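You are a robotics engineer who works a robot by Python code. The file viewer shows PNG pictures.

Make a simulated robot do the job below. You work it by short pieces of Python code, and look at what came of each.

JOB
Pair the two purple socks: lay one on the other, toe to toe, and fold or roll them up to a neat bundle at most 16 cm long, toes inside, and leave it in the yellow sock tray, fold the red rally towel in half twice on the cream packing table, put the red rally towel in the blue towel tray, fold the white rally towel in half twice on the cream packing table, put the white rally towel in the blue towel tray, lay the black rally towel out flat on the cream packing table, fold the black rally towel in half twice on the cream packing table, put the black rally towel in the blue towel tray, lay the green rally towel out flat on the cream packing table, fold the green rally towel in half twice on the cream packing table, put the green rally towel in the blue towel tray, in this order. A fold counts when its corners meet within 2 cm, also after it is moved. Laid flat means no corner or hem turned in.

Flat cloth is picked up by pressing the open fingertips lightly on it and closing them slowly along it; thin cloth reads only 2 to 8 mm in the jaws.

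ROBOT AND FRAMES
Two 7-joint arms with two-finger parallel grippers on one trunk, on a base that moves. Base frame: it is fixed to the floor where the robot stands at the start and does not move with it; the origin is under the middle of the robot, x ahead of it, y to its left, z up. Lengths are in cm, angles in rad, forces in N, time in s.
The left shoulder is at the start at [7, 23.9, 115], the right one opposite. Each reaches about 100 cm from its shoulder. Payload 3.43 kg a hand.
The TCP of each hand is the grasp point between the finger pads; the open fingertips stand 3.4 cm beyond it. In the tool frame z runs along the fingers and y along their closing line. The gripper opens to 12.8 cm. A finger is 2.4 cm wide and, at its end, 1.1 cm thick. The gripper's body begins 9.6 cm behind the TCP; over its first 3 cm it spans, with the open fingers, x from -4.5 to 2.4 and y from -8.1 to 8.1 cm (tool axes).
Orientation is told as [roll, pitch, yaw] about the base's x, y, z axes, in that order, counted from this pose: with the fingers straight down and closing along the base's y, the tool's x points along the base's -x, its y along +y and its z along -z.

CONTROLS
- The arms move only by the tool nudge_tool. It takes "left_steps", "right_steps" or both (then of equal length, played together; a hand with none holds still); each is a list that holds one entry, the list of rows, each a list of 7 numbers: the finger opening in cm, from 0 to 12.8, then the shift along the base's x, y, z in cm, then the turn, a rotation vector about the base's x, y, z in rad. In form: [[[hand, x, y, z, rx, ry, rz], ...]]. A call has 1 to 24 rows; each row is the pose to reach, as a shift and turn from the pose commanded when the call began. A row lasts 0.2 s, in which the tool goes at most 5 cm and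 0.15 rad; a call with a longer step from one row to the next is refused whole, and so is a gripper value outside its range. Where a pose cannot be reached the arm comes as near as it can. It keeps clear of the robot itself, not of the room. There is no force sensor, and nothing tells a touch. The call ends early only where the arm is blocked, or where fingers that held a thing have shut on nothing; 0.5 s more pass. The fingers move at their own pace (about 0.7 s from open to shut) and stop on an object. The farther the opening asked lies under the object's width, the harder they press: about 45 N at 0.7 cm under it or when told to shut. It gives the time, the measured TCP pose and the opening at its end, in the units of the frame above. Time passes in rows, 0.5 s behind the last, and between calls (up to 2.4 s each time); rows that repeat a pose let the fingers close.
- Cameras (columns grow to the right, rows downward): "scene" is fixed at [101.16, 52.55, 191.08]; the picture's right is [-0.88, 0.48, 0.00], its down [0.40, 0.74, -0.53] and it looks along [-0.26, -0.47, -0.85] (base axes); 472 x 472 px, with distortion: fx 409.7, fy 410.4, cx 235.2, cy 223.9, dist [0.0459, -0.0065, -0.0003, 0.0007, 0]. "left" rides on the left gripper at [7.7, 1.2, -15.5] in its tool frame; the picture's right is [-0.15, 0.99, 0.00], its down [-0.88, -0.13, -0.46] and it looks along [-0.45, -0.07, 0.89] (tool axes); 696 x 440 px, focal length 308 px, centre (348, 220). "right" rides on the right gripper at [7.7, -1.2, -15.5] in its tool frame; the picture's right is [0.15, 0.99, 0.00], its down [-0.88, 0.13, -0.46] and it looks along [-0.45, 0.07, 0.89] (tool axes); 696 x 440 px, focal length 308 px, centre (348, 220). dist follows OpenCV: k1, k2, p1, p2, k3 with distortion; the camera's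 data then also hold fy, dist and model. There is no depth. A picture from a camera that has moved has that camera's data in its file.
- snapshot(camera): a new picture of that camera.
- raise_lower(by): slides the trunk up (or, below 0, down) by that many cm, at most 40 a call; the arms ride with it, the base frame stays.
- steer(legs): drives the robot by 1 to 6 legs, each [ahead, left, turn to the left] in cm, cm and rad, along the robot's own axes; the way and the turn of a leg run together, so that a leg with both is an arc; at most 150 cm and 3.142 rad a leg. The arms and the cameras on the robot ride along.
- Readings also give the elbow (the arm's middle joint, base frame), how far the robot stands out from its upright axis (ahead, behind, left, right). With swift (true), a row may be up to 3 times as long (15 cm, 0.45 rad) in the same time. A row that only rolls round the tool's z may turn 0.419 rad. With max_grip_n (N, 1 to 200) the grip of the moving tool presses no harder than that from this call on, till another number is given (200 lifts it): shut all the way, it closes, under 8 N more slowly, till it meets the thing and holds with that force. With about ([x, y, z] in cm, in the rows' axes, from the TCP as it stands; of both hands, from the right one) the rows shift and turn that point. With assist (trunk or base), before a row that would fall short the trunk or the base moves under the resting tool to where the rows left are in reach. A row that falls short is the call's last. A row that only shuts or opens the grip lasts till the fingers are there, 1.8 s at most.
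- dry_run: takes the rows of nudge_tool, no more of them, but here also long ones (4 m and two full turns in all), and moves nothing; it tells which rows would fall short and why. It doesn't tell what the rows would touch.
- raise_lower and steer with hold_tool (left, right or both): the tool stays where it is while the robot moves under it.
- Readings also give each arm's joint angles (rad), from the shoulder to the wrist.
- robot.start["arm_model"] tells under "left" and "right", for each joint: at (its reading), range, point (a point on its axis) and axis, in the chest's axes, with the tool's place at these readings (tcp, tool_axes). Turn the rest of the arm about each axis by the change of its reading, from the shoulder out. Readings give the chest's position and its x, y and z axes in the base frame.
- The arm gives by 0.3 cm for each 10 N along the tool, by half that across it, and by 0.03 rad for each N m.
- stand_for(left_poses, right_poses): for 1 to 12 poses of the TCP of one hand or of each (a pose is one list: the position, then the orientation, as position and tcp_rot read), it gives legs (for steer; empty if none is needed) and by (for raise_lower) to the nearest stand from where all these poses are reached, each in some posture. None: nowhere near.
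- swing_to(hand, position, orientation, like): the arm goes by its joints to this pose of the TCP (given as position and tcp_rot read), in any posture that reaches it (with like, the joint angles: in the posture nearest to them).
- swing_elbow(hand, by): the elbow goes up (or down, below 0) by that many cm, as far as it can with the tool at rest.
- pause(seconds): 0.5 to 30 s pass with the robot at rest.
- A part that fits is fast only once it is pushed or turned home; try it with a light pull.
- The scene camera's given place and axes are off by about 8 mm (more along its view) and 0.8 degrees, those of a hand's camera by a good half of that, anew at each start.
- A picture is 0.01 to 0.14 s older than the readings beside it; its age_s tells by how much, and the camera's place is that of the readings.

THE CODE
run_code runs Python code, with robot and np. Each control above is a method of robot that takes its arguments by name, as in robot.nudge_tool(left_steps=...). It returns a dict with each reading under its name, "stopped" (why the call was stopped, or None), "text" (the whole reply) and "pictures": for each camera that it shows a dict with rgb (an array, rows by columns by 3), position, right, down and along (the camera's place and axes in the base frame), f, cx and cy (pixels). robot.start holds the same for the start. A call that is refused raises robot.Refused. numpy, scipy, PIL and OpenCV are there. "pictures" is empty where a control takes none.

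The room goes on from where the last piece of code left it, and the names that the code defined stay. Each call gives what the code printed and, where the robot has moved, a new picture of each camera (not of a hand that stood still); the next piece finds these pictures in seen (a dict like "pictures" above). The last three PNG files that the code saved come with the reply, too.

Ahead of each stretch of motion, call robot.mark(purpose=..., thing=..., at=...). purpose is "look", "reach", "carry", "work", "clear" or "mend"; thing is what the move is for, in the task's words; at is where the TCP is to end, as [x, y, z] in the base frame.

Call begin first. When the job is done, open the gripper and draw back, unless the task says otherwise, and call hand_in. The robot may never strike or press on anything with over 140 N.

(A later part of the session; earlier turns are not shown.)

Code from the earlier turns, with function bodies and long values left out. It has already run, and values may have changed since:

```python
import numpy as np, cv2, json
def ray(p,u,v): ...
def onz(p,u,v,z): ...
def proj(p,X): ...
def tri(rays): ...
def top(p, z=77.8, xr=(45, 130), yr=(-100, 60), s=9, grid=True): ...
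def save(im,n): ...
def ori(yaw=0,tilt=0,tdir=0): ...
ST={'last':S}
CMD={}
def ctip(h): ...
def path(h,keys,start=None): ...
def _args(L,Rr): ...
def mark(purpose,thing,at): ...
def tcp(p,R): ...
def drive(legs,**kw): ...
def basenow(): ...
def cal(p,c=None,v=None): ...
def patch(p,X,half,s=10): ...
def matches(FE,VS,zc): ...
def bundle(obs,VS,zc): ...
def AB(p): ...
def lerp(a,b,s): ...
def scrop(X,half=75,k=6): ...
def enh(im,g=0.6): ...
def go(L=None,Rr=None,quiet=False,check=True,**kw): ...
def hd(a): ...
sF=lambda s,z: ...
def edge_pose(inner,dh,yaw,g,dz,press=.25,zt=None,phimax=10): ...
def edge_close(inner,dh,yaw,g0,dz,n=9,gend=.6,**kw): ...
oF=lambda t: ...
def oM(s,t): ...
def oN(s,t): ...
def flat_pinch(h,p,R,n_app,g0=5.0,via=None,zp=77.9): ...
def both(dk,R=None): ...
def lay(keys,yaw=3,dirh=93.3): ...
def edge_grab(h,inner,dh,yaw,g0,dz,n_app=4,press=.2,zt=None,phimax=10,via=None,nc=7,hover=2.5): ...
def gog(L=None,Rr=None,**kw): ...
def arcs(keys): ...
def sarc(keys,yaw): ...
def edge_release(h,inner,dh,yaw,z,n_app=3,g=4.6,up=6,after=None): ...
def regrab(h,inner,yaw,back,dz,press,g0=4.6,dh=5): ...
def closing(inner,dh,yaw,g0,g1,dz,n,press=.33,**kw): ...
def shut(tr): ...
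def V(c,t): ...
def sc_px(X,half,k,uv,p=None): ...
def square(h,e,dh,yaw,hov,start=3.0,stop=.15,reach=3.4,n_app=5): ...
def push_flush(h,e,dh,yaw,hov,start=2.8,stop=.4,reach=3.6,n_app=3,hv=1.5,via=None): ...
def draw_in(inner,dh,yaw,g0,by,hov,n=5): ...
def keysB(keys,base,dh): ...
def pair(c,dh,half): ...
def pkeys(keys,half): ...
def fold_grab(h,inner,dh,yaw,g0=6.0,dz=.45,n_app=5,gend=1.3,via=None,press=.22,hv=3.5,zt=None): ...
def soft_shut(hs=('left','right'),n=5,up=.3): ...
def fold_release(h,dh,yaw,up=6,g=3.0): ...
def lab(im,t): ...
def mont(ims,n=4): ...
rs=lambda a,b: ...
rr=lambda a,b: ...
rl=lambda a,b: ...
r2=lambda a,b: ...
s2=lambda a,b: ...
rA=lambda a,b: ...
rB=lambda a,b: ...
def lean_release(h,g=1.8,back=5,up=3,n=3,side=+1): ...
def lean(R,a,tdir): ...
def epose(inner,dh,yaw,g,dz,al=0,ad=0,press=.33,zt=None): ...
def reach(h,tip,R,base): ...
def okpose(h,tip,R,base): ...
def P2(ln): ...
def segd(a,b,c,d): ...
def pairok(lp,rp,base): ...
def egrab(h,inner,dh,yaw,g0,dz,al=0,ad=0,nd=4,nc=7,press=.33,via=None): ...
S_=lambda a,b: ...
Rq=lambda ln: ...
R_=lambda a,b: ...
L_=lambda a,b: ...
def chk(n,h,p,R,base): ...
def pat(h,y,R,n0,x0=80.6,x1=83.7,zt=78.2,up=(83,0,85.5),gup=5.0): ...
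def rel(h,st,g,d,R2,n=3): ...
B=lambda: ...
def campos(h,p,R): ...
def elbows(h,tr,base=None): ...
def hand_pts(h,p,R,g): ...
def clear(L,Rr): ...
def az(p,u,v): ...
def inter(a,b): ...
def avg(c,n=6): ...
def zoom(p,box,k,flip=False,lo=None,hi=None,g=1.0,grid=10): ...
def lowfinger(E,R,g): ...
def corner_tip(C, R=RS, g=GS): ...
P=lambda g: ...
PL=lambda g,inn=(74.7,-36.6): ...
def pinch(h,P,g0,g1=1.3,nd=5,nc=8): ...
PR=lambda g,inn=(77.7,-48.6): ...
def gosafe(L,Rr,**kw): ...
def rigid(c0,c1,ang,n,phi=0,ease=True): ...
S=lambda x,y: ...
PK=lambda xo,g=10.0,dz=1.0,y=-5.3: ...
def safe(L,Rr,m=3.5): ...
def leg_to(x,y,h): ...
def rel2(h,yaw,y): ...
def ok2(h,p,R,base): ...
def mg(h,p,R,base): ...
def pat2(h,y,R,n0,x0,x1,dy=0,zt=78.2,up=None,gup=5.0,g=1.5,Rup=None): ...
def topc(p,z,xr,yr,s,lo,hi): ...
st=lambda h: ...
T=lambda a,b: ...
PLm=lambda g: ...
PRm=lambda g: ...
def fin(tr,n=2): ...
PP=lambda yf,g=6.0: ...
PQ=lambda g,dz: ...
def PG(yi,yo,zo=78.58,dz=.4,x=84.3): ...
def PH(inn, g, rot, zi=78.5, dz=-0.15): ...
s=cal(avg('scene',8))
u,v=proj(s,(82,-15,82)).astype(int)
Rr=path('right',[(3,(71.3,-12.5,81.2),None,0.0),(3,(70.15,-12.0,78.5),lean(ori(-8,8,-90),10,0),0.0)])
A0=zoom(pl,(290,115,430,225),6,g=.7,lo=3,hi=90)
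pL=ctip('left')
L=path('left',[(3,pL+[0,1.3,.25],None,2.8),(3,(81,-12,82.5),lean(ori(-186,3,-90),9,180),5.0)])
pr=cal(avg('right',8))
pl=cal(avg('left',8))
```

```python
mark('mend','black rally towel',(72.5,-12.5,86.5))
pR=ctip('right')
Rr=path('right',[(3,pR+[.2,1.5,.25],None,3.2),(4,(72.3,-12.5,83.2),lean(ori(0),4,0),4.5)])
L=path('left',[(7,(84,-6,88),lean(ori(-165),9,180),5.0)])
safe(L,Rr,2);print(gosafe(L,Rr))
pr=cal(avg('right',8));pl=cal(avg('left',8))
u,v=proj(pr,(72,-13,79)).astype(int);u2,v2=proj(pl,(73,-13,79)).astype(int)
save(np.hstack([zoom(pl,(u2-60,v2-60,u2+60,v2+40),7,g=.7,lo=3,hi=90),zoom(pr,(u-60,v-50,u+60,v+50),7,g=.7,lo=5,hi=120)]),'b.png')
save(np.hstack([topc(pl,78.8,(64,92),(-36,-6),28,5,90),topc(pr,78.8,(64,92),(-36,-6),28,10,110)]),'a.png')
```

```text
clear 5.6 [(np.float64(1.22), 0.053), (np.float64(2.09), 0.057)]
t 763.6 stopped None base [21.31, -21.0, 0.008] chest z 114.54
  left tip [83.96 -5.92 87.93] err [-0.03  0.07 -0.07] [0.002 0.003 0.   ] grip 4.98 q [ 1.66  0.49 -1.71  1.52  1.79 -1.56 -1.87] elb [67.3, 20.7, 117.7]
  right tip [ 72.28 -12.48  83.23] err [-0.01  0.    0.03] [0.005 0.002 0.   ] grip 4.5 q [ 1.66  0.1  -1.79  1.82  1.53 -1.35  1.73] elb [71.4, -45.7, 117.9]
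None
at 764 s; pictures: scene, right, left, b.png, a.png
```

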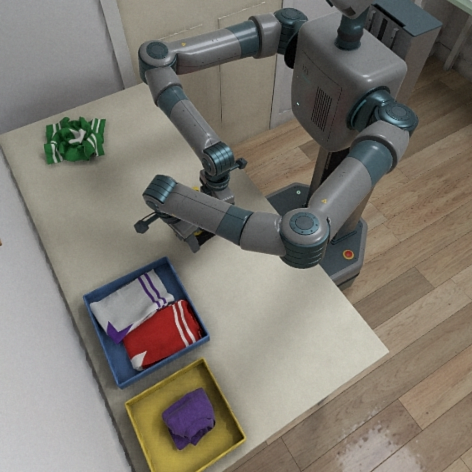

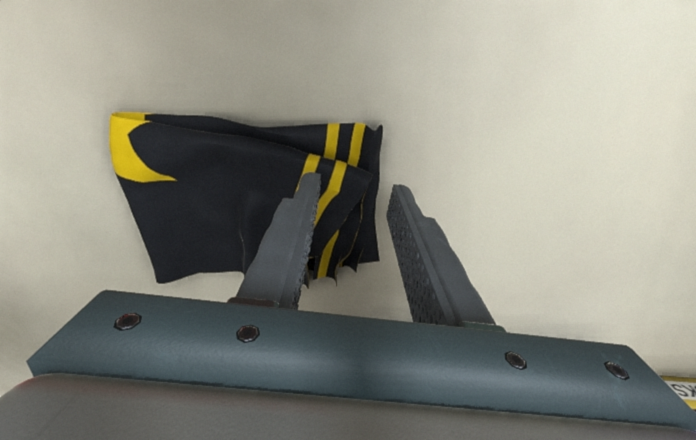

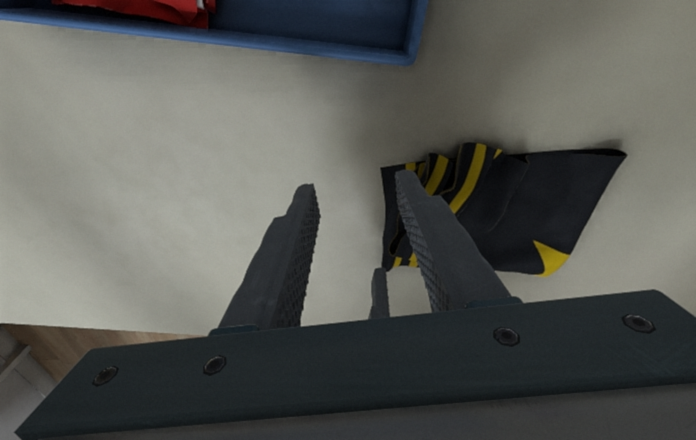

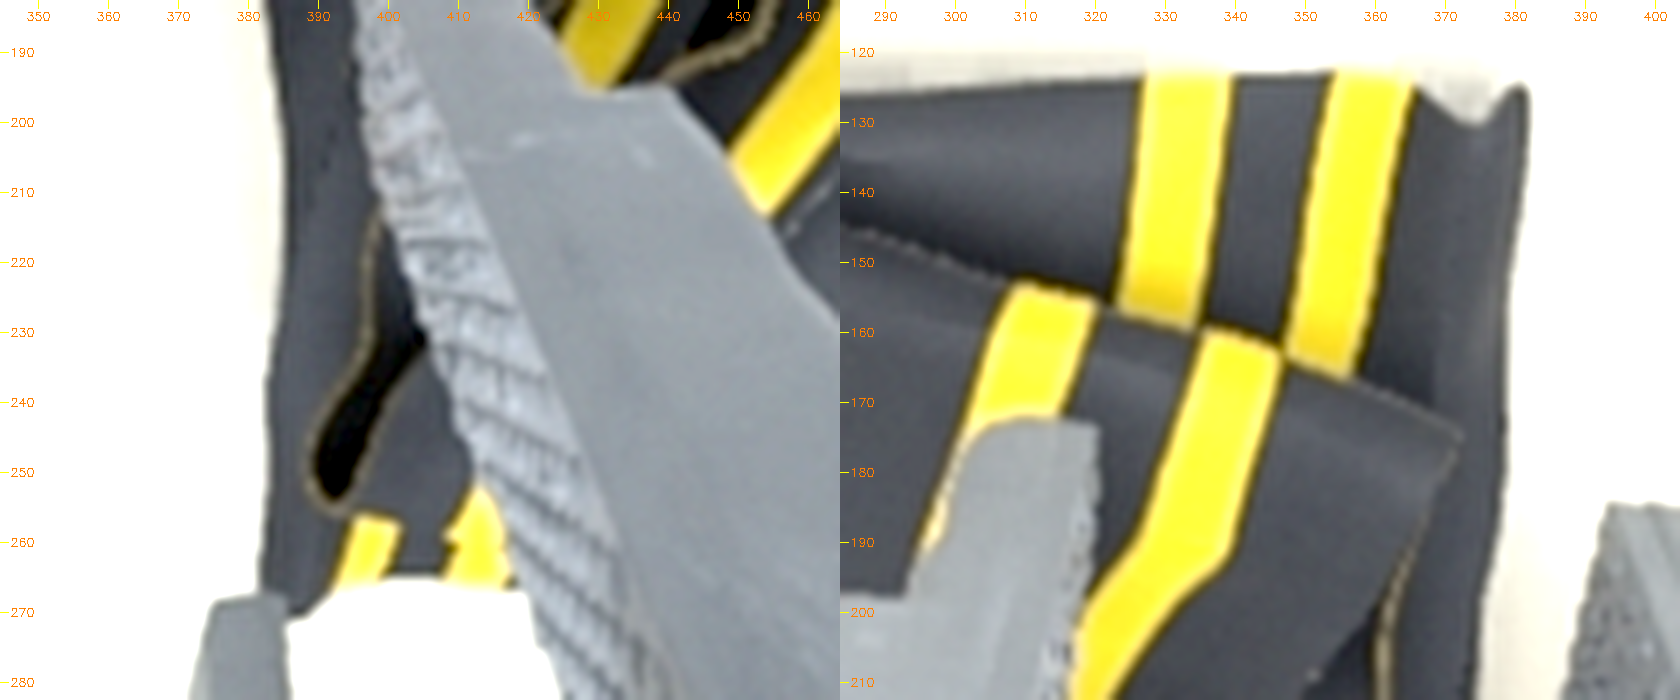

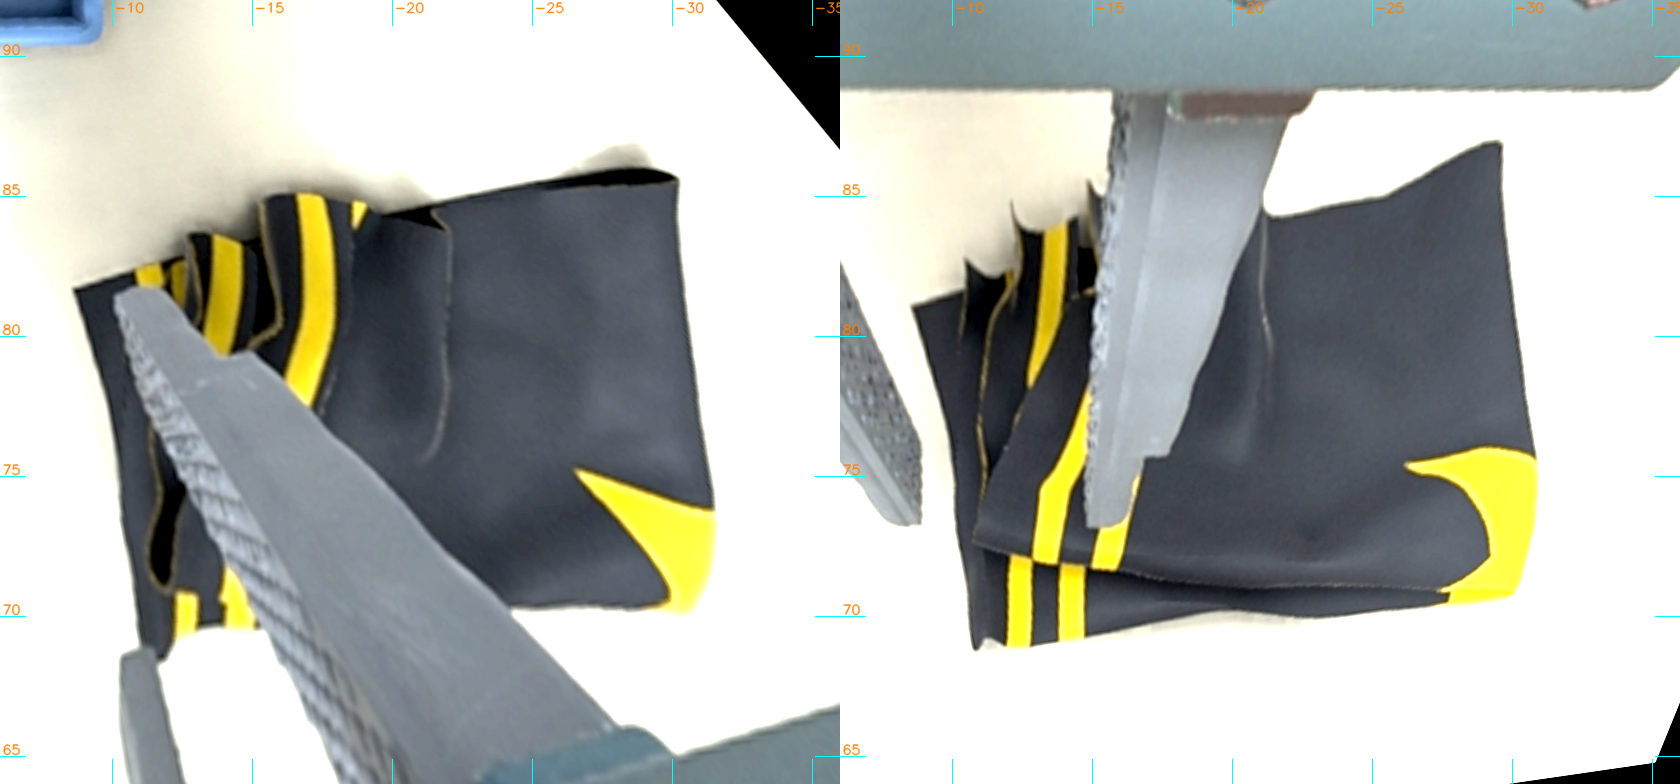

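```python
T=lambda a,b:(lambda r:(r[0].round(2),r[1][0]))(tri([ray(pl,*a),ray(pr,*b)]))
print('upper tube hem',T((392,255),(372.5,174.5)),T((390,253),(372.5,174.5)))
print('lower ridge',T((387,271),(380.5,125)),T((382,268),(380.5,125)))
print('lower s1',T((392,267),(366,122.5)),T((399,265.5),(354,122.5)))
```

```text
upper tube hem (array([ 72.18, -11.19,  80.25]), 0.29) (array([ 72.25, -11.07,  80.01]), 0.2)
lower ridge (array([ 68.78, -11.28,  79.35]), 0.37) (array([ 68.81, -10.97,  78.87]), 0.12)
lower s1 (array([ 68.87, -12.09,  78.62]), 0.2) (array([ 69.04, -12.94,  78.42]), 0.19)
at 764 s; pictures: none, as the robot has not moved
```

```python
mark('mend','black rally towel',(73.2,-14.2,82.3))
Rr=egrab('right',(73.5,-14.7),-90,0,4.1,.0,3,0,nd=5,nc=6,press=-.8)
safe(None,Rr,2);print(gosafe(None,Rr,max_grip_n=20))
assert ST['last']['right_grip_width']>.2
mark('mend','black rally towel',(72,-48,83.5))
Rr=path('right',[(4,(73,-18,86),ori(0,3,90),None),(4,(72,-30,92),ori(0,8,90),None),(4,(71.8,-40,87.5),ori(0,16,90),None),(5,(72,-47,80.2),ori(0,25,90),None)])
L=path('left',[(6,(82,-6,89),lean(ori(-135),5,180),None),(11,(71,-13,86.5),ori(-90),5.0)])
print(elbows('right',Rr)[::4]);safe(L,Rr,2);print(gosafe(L,Rr,max_grip_n=20))
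pr=cal(avg('right',6));pl=cal(avg('left',6));s=cal(avg('scene',6))
save(enh(top(s,78.2,xr=(58,96),yr=(-58,-2),s=16),.6),'b.png')
save(np.vstack([topc(pl,78.4,(62,90),(-54,-4),22,5,90),topc(pr,78.4,(62,90),(-54,-4),22,10,110)]),'a.png')
```

```text
clear 5.8 [(np.float64(0.91), 0.003)]
t 767.2 stopped None base [21.31, -20.99, 0.008] chest z 114.55
  left tip [83.97 -5.94 87.92] err [-0.02  0.05 -0.08] [ 0.002  0.003 -0.002] grip 4.98 q [ 1.66  0.49 -1.71  1.52  1.78 -1.56 -1.87] elb [67.3, 20.7, 117.7]
  right tip [ 73.52 -14.43  79.16] err [ 0.03 -0.04  0.02] [0.002 0.001 0.   ] grip 0.48 q [ 1.6   0.14 -1.83  1.8   1.48 -1.32  1.68] elb [71.4, -47.3, 114.9]
None
[(-48, 116, 0.0), (-56, 119, 0.0), (-70, 120, 0.0), (-79, 115, 0.0), (-82, 112, 0.0)]
clear 3.9 [(np.float64(1.82), 0.088), (np.float64(3.93), 0.035)]
t 771.8 stopped None base [21.31, -20.99, 0.008] chest z 114.73
  left tip [ 70.94 -12.99  86.46] err [-0.05  0.   -0.04] [0.002 0.002 0.006] grip 4.98 q [ 1.73  0.47 -1.8   2.07  1.62 -1.36  0.  ] elb [67.3, 20.1, 120.4]
  right tip [ 71.98 -47.05  80.18] err [-0.01 -0.04 -0.02] [-0.001  0.002  0.   ] grip 0.42 q [ 1.46  1.15 -1.71  2.04  1.71 -1.04  0.81] elb [49.0, -82.4, 112.0]
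None
at 772 s; pictures: scene, right, left, b.png, a.png
```

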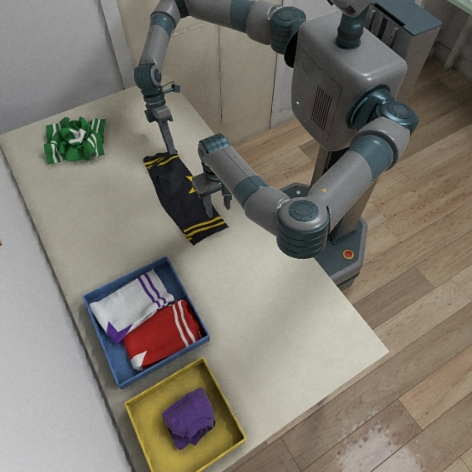

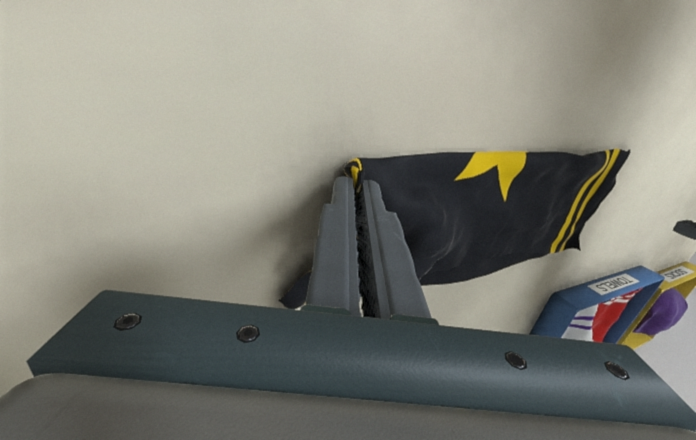

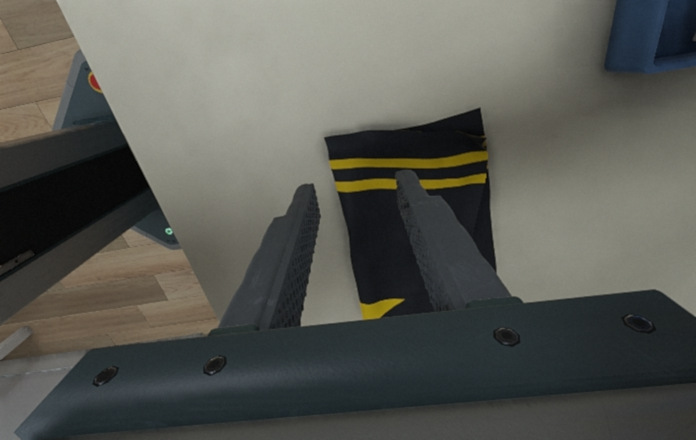

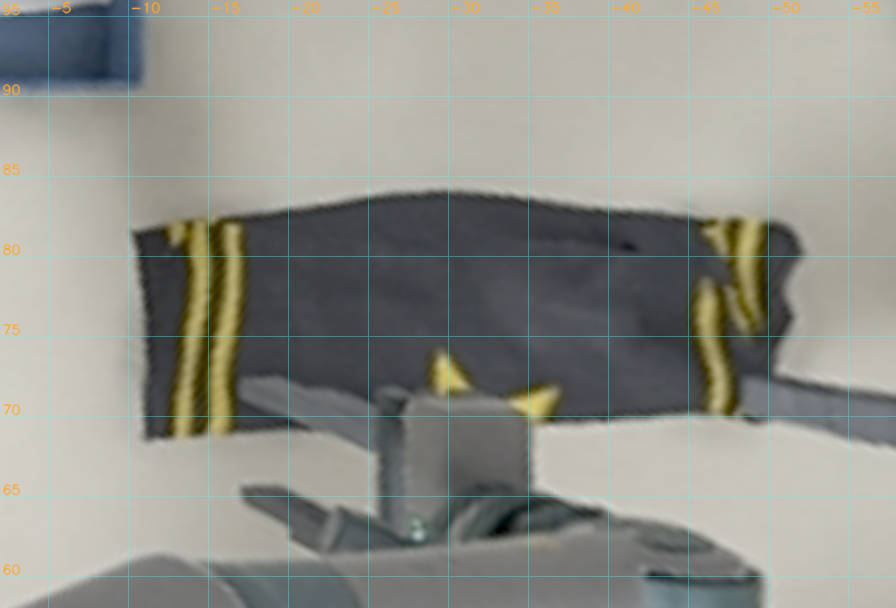

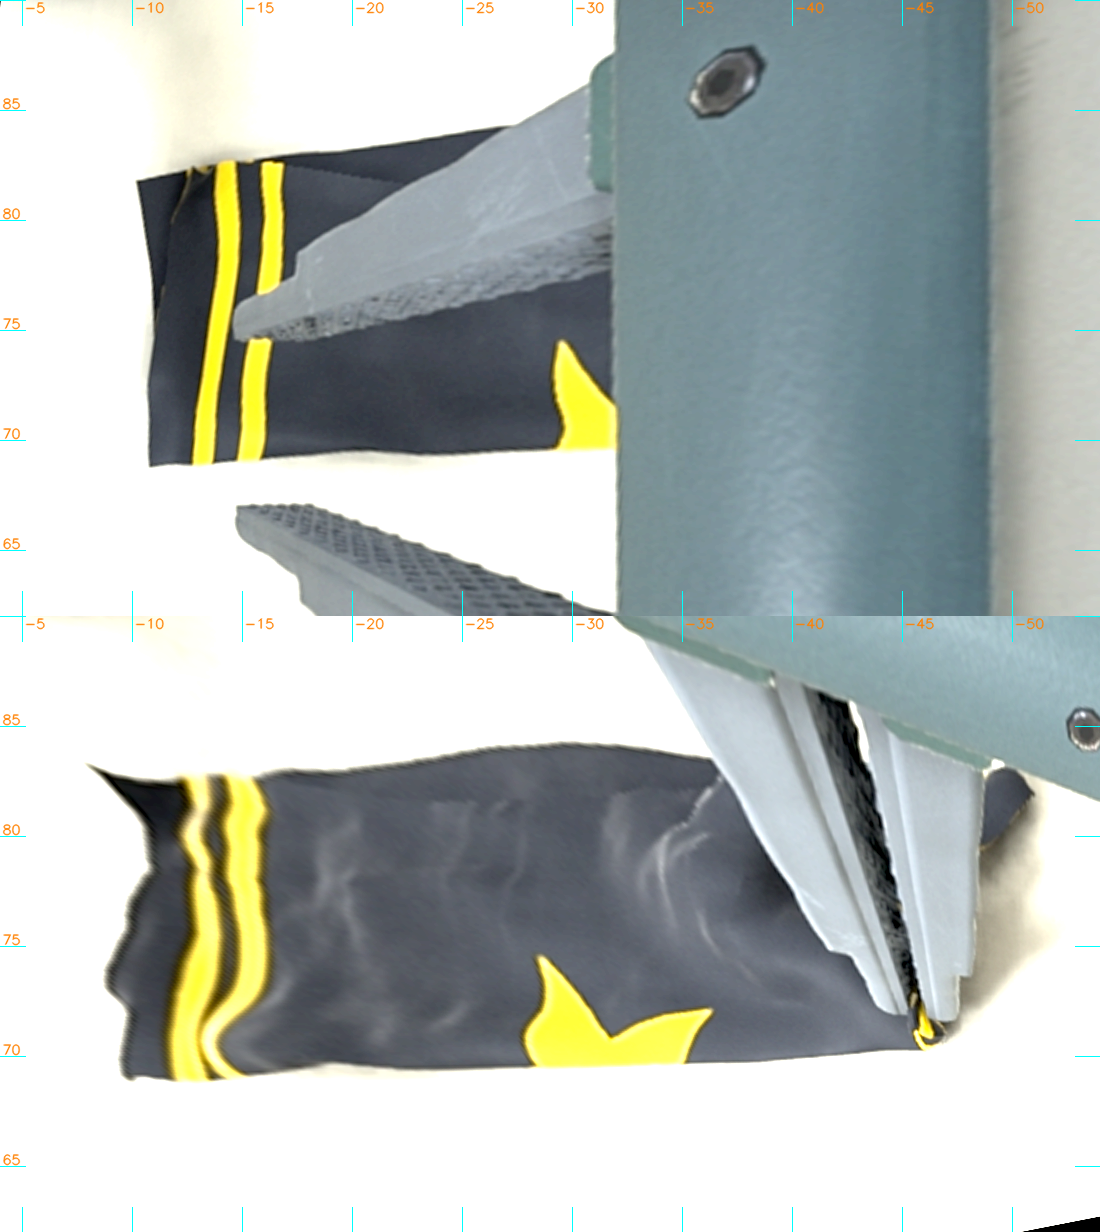

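```python
mark('mend','black rally towel',(72,-48,88))
st=lambda h:(ctip(h),CMD[h][1],CMD[h][2])
Rr=rel('right',st('right'),2.8,np.array([0,-1.5,4.0]),ori(20,18,90))
Rr+=path('right',[(9,(71.5,-48,85),ori(90),5.0)],start=Rr[-1])
safe(None,Rr,2);print(gosafe(None,Rr))
pr=cal(avg('right',6));pl=cal(avg('left',6));s=cal(avg('scene',6))
save(enh(top(s,78.2,xr=(58,96),yr=(-58,-2),s=16),.6),'b.png')
save(np.hstack([topc(pl,78.4,(64,88),(-24,-6),34,5,90),topc(pr,78.4,(64,88),(-56,-38),34,10,110)]),'a.png')
```

```text
clear 24.1 [(np.float64(1.55), 0.14)]
t 775.5 stopped None base [21.31, -20.99, 0.008] chest z 115.14
  left tip [ 70.94 -12.98  86.47] err [-0.05  0.01 -0.03] [0.002 0.002 0.006] grip 4.98 q [ 1.73  0.47 -1.81  2.07  1.61 -1.36  0.01] elb [67.3, 20.0, 120.6]
  right tip [ 71.4  -48.03  84.98] err [-0.09 -0.03 -0.02] [ 0.     0.002 -0.004] grip 4.83 q [ 1.61  0.96 -1.72  2.16  1.53 -1.47 -0.37] elb [55.8, -77.9, 115.9]
None
at 775 s; pictures: scene, right, b.png, a.png
```

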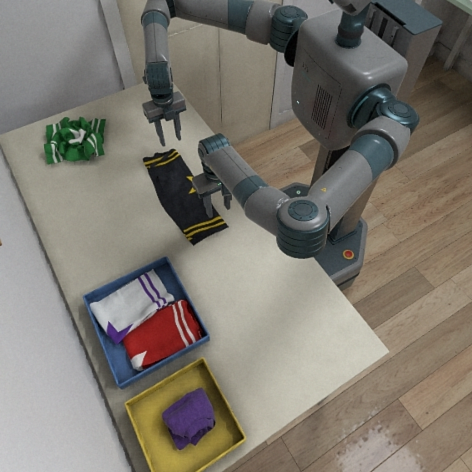

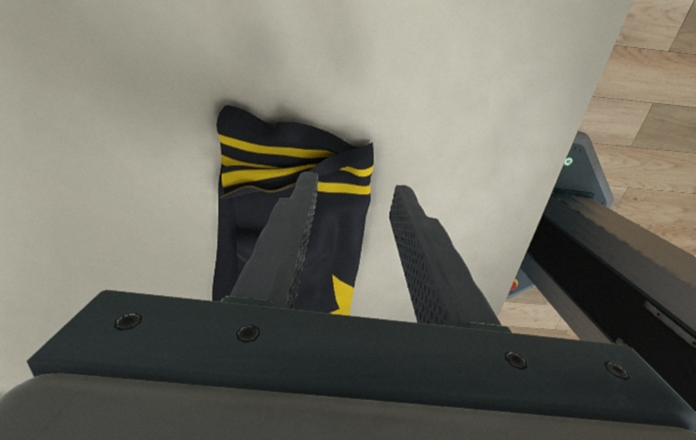

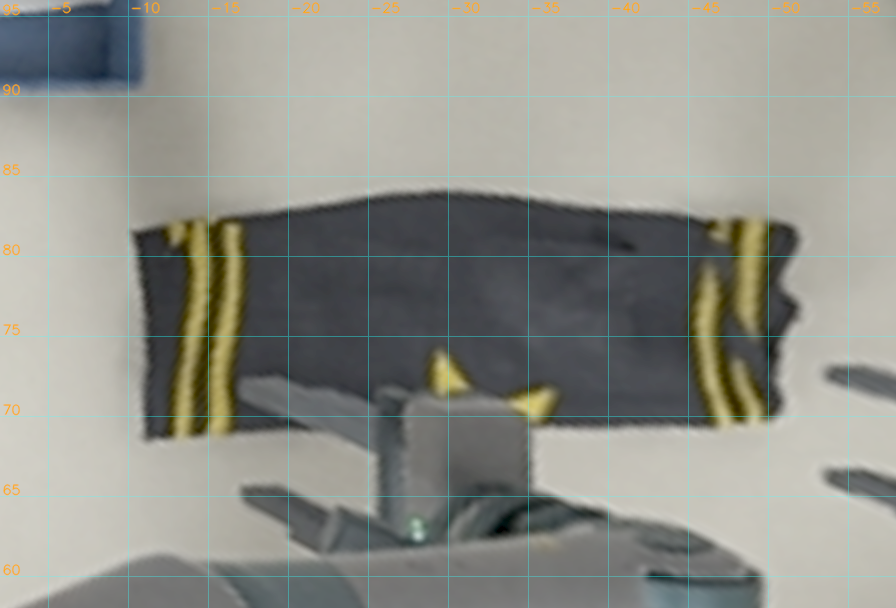

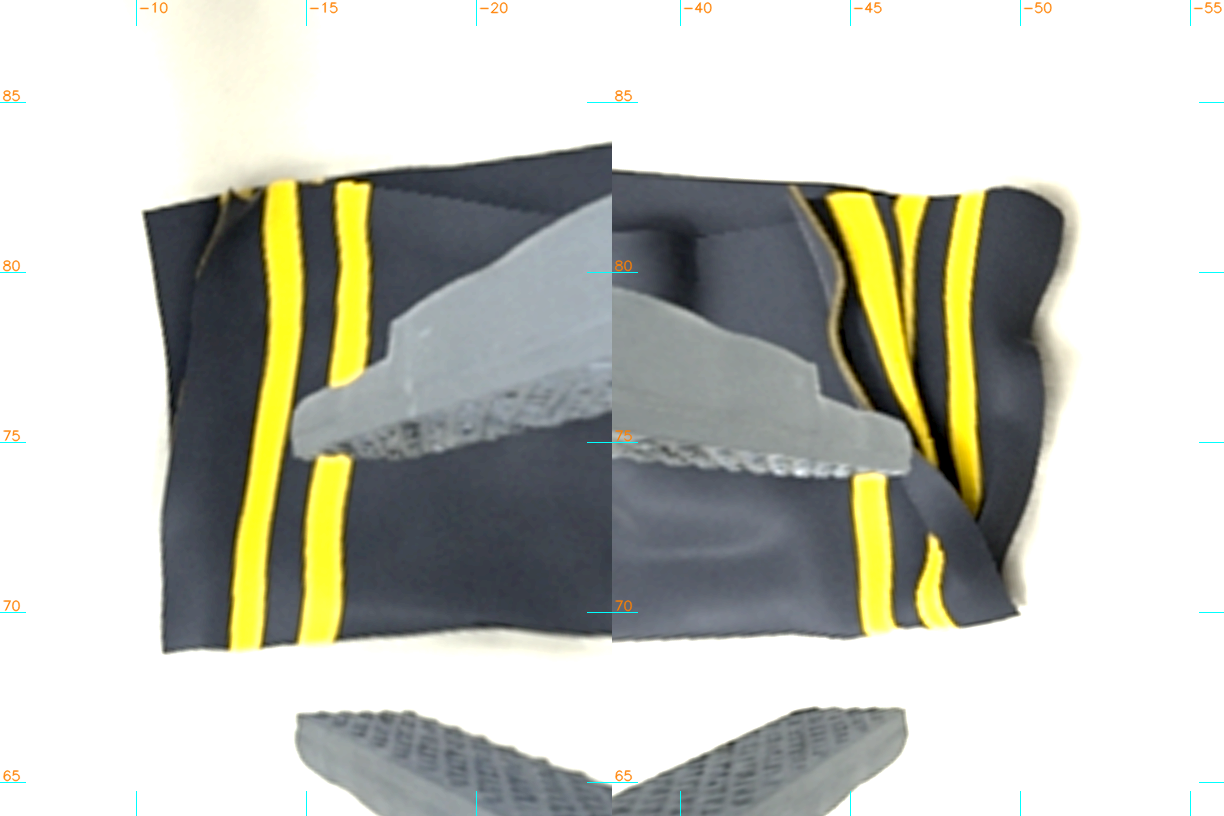

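```python
mark('mend','black rally towel',(71.6,-45.8,81.4))
L=egrab('left',(71.7,-14.2),0,-90,4.6,.2,nd=6);Rr=egrab('right',(72.0,-45.8),0,90,4.6,.2,nd=6)
safe(L,Rr,2);print(gosafe(L,Rr,max_grip_n=20))
assert min(ST['last']['right_grip_width'],ST['last']['left_grip_width'])>.2
mark('mend','black rally towel',(80,-45.8,97))
L=path('left',[(3,(73,-14.2,83),None,None),(5,(80,-14.1,93.5),None,None)])
Rr=path('right',[(3,(73.2,-45.8,83),None,None),(5,(80,-45.9,93.5),None,None)])
print(gosafe(L,Rr,max_grip_n=20))
pr=cal(avg('right',6));pl=cal(avg('left',6));s=cal(avg('scene',6))
save(np.hstack([zoom(pl,(290,60,440,240),5,lo=0,hi=120,g=.6),zoom(pr,(270,60,420,240),5,lo=0,hi=120,g=.6)]),'a.png')
save(enh(scrop((80,-30,86),60,7),.6),'b.png')
```

```text
clear 22.6 [(np.float64(1.49), 0.029), (np.float64(1.3), 0.029)]
t 780.0 stopped None base [21.31, -20.99, 0.008] chest z 115.04
  left tip [ 71.35 -14.17  78.2 ] err [-0.04  0.04  0.07] [-0.002  0.002 -0.001] grip 0.3 q [ 1.6   0.42 -1.91  2.1   1.31 -1.29  0.15] elb [68.4, 18.3, 115.3]
  right tip [ 71.67 -45.82  78.18] err [-0.03 -0.01  0.05] [-0.004  0.     0.003] grip 0.24 q [ 1.49  0.92 -1.78  2.22  1.24 -1.36 -0.23] elb [57.01, -76.8, 112.1]
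None
t 782.2 stopped None base [21.31, -20.99, 0.008] chest z 115.09
  left tip [ 79.95 -14.11  93.46] err [-0.03  0.   -0.04] [-0.002  0.005 -0.002] grip 0.3 q [ 1.82  0.43 -1.76  1.86  1.65 -1.41 -0.16] elb [67.3, 18.4, 124.6]
  right tip [ 79.95 -45.92  93.52] err [-0.05 -0.01  0.02] [-0.004  0.     0.003] grip 0.21 q [ 1.74  0.86 -1.65  1.98  1.58 -1.52 -0.45] elb [58.9, -74.8, 120.1]
None
at 784 s; pictures: scene, right, left, a.png, b.png
```

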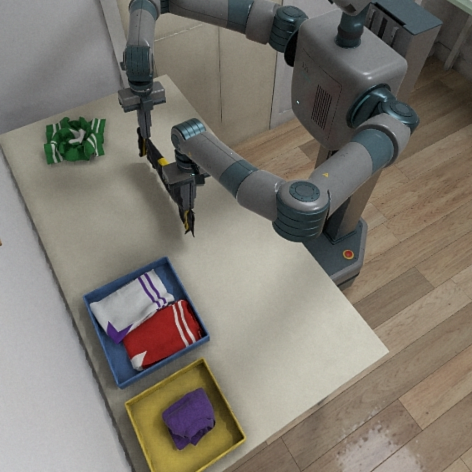

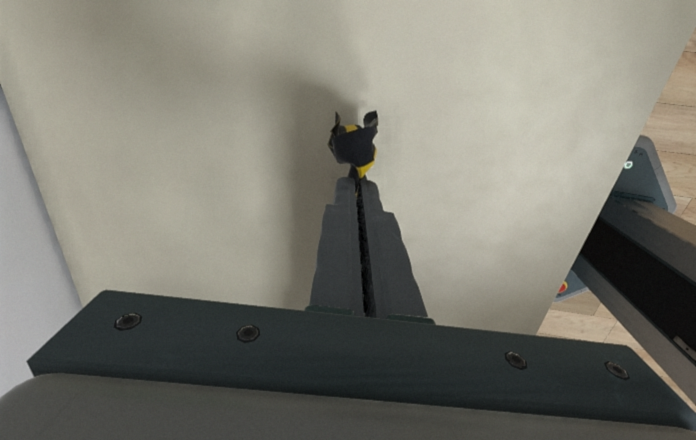

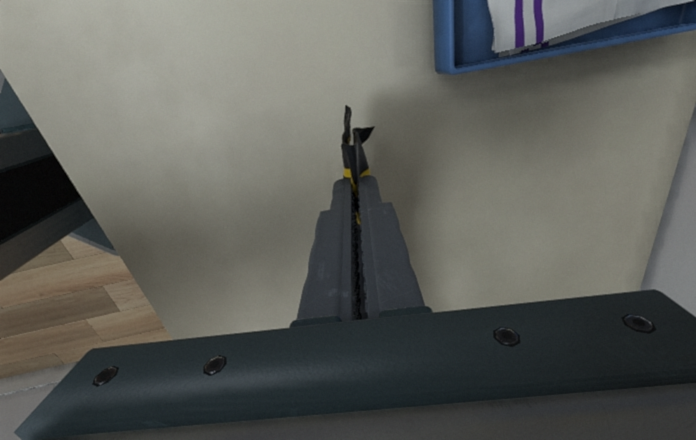

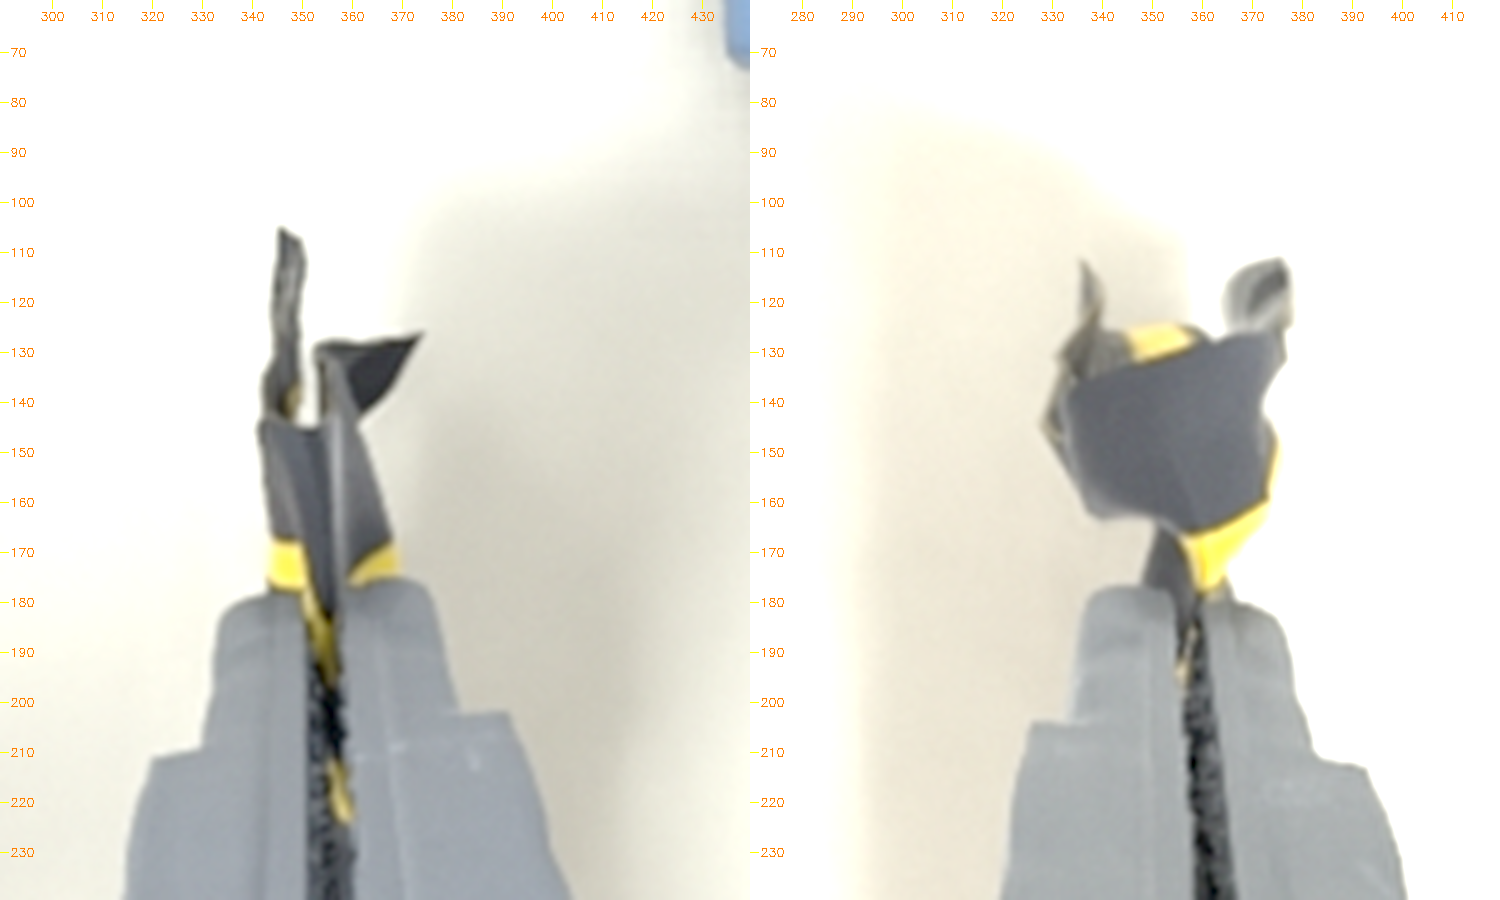

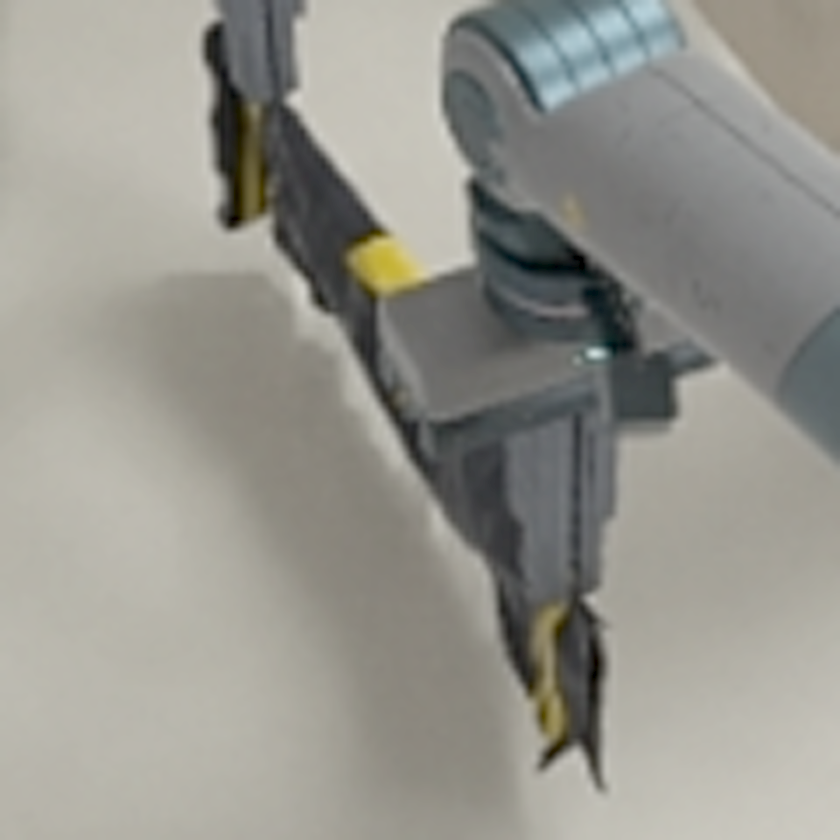

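```python
mark('mend','black rally towel',(67,-28.9,82))
yl,yr=2.9,-28.9
K=[(7,84.5,92.6,0),(2,83,89.3,0),(4,76,84.3,0),(4,70,80.3,3),(3,67.2,78.75,6)]
L=path('left',[(n,(x,yl,z),ori(-90,a,0),None) for n,x,z,a in K])
Rr=path('right',[(n,(x,yr,z),ori(90,a,0),None) for n,x,z,a in K])
safe(L,Rr);print(gosafe(L,Rr,max_grip_n=20,quiet=True))
mark('clear','black rally towel',(69,-28,89))
L=path('left',[(3,ctip('left')+[-1.6,0,.1],None,3.4),(5,(70,3,85.5),ori(-100),5.0)])
Rr=path('right',[(3,ctip('right')+[-1.6,0,.1],None,3.4),(5,(70,-28,85.5),ori(80),5.0)])
print(gosafe(L,Rr))
pr=cal(avg('right',8));pl=cal(avg('left',8));s=cal(avg('scene',6))
save(enh(top(s,78.2,xr=(56,94),yr=(-42,14),s=16),.6),'b.png')
save(np.hstack([topc(pl,78.4,(61,85),(-8,10),36,5,90),topc(pr,78.4,(61,85),(-39,-21),36,10,110)]),'a.png')
```

```text
clear 22.8 [(np.float64(4.4), 0.017), (np.float64(4.4), 0.017)]
None
t 791.7 stopped None base [21.31, -20.99, 0.008] chest z 115.23
  left tip [69.94  3.07 85.47] err [-0.05  0.09 -0.03] [-0.004  0.004  0.003] grip 5.01 q [ 1.74  0.87 -1.87  2.2   1.56 -1.37 -0.44] elb [57.7, 34.1, 119.3]
  right tip [ 69.94 -28.    85.52] err [-0.06  0.    0.02] [-0.     0.     0.002] grip 5.01 q [ 1.6   0.49 -1.68  2.11  1.54 -1.48  0.23] elb [68.0, -61.7, 116.0]
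None
at 792 s; pictures: scene, right, left, b.png, a.png
```

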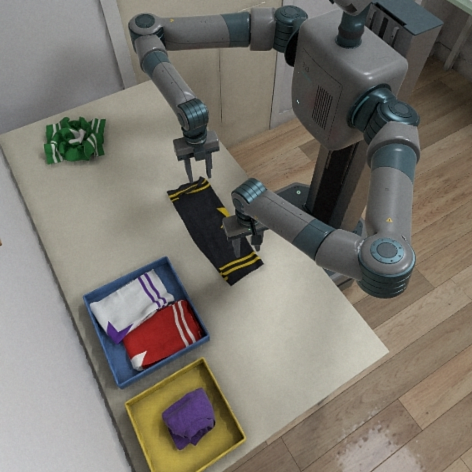

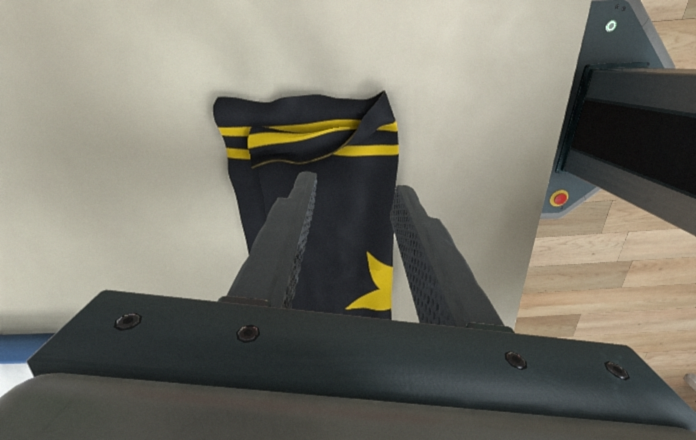

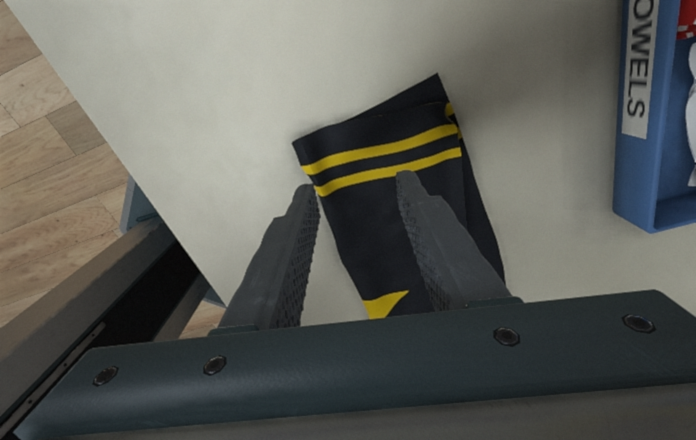

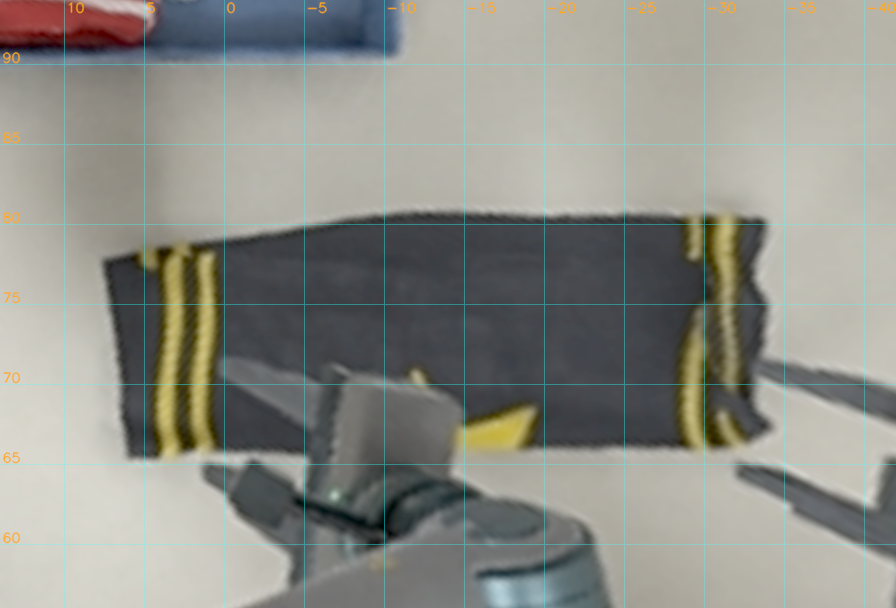

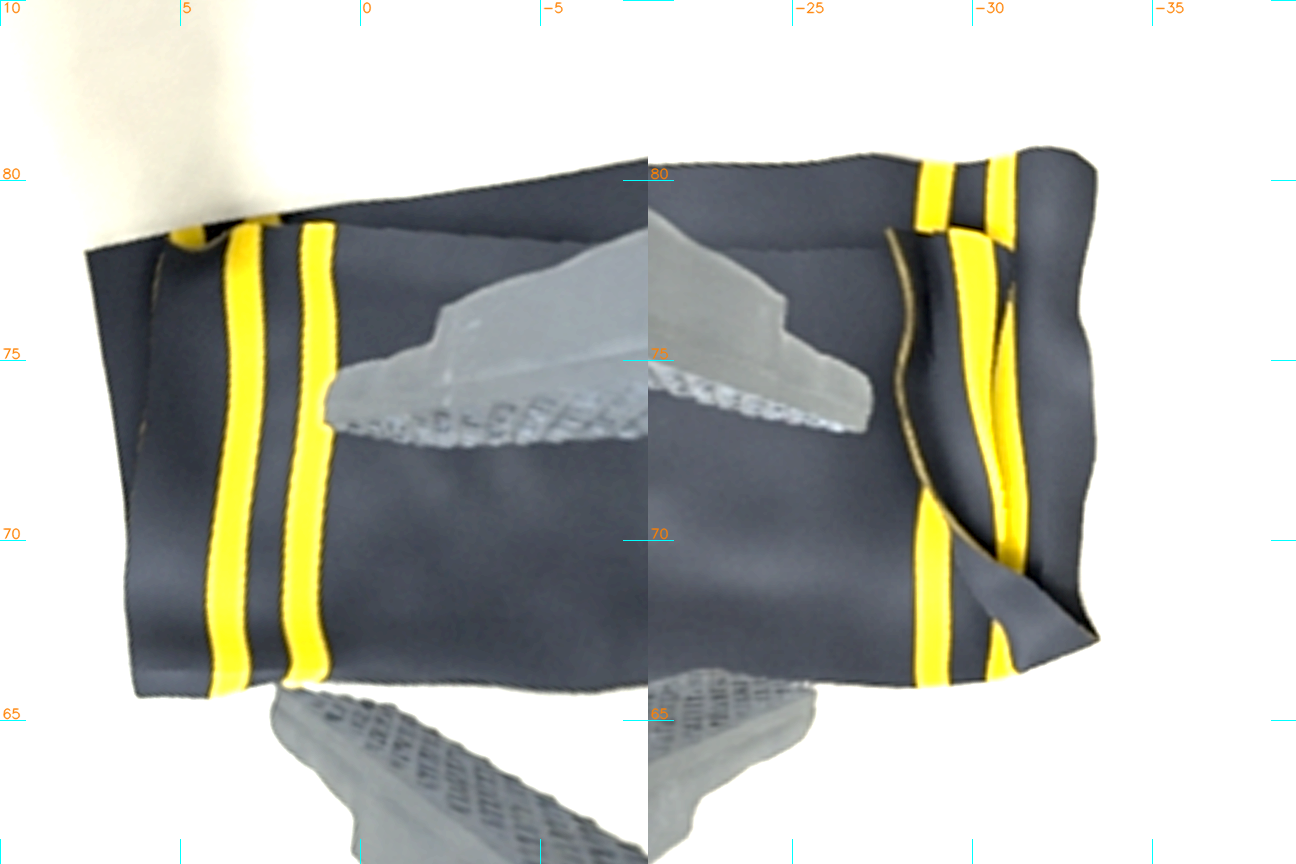

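```python
mark('mend','black rally towel',(76.5,-29,87.5))
PRE=(pl,pr)
L=path('left',[(10,(77.8,3.6,83.5),ori(-90),5.0)])
Rr=path('right',[(10,(76.3,-29,84.5),ori(0),7.0)])
safe(L,Rr);print(gosafe(L,Rr))
pr=cal(avg('right',10));pl=cal(avg('left',10))
u,v=proj(pl,(78,4,78.5)).astype(int);u2,v2=proj(pr,(76,-30,79)).astype(int)
save(np.hstack([zoom(pl,(u-55,v-55,u+45,v+55),8,g=.7,lo=3,hi=90),zoom(pr,(u2-60,v2-75,u2+50,v2+35),8,g=.7,lo=5,hi=120)]),'a.png')
u,v=proj(PRE[0],(78,4,78.5)).astype(int);u2,v2=proj(PRE[1],(76,-30,79)).astype(int)
save(np.hstack([zoom(PRE[0],(u-45,v-45,u+35,v+45),9,g=.7,lo=3,hi=90),zoom(PRE[1],(u2-65,v2-45,u2+45,v2+45),9,g=.7,lo=5,hi=120)]),'b.png')
```

```text
clear 18.3 [(np.float64(0.81), 0.017), (np.float64(0.65), 0.14)]
t 794.2 stopped None base [21.31, -20.99, 0.008] chest z 115.1
  left tip [77.73  3.64 83.35] err [-0.05  0.03 -0.15] [0.004 0.005 0.005] grip 5.01 q [ 1.7   0.79 -1.87  1.94  1.58 -1.35 -0.44] elb [60.2, 31.6, 118.2]
  right tip [ 76.22 -29.02  84.47] err [-0.09  0.   -0.03] [-0.005 -0.002 -0.002] grip 7.02 q [ 1.58  0.49 -1.68  1.92  1.54 -1.48  1.44] elb [68.0, -61.7, 115.1]
None
at 794 s; pictures: scene, right, left, a.png, b.png
```

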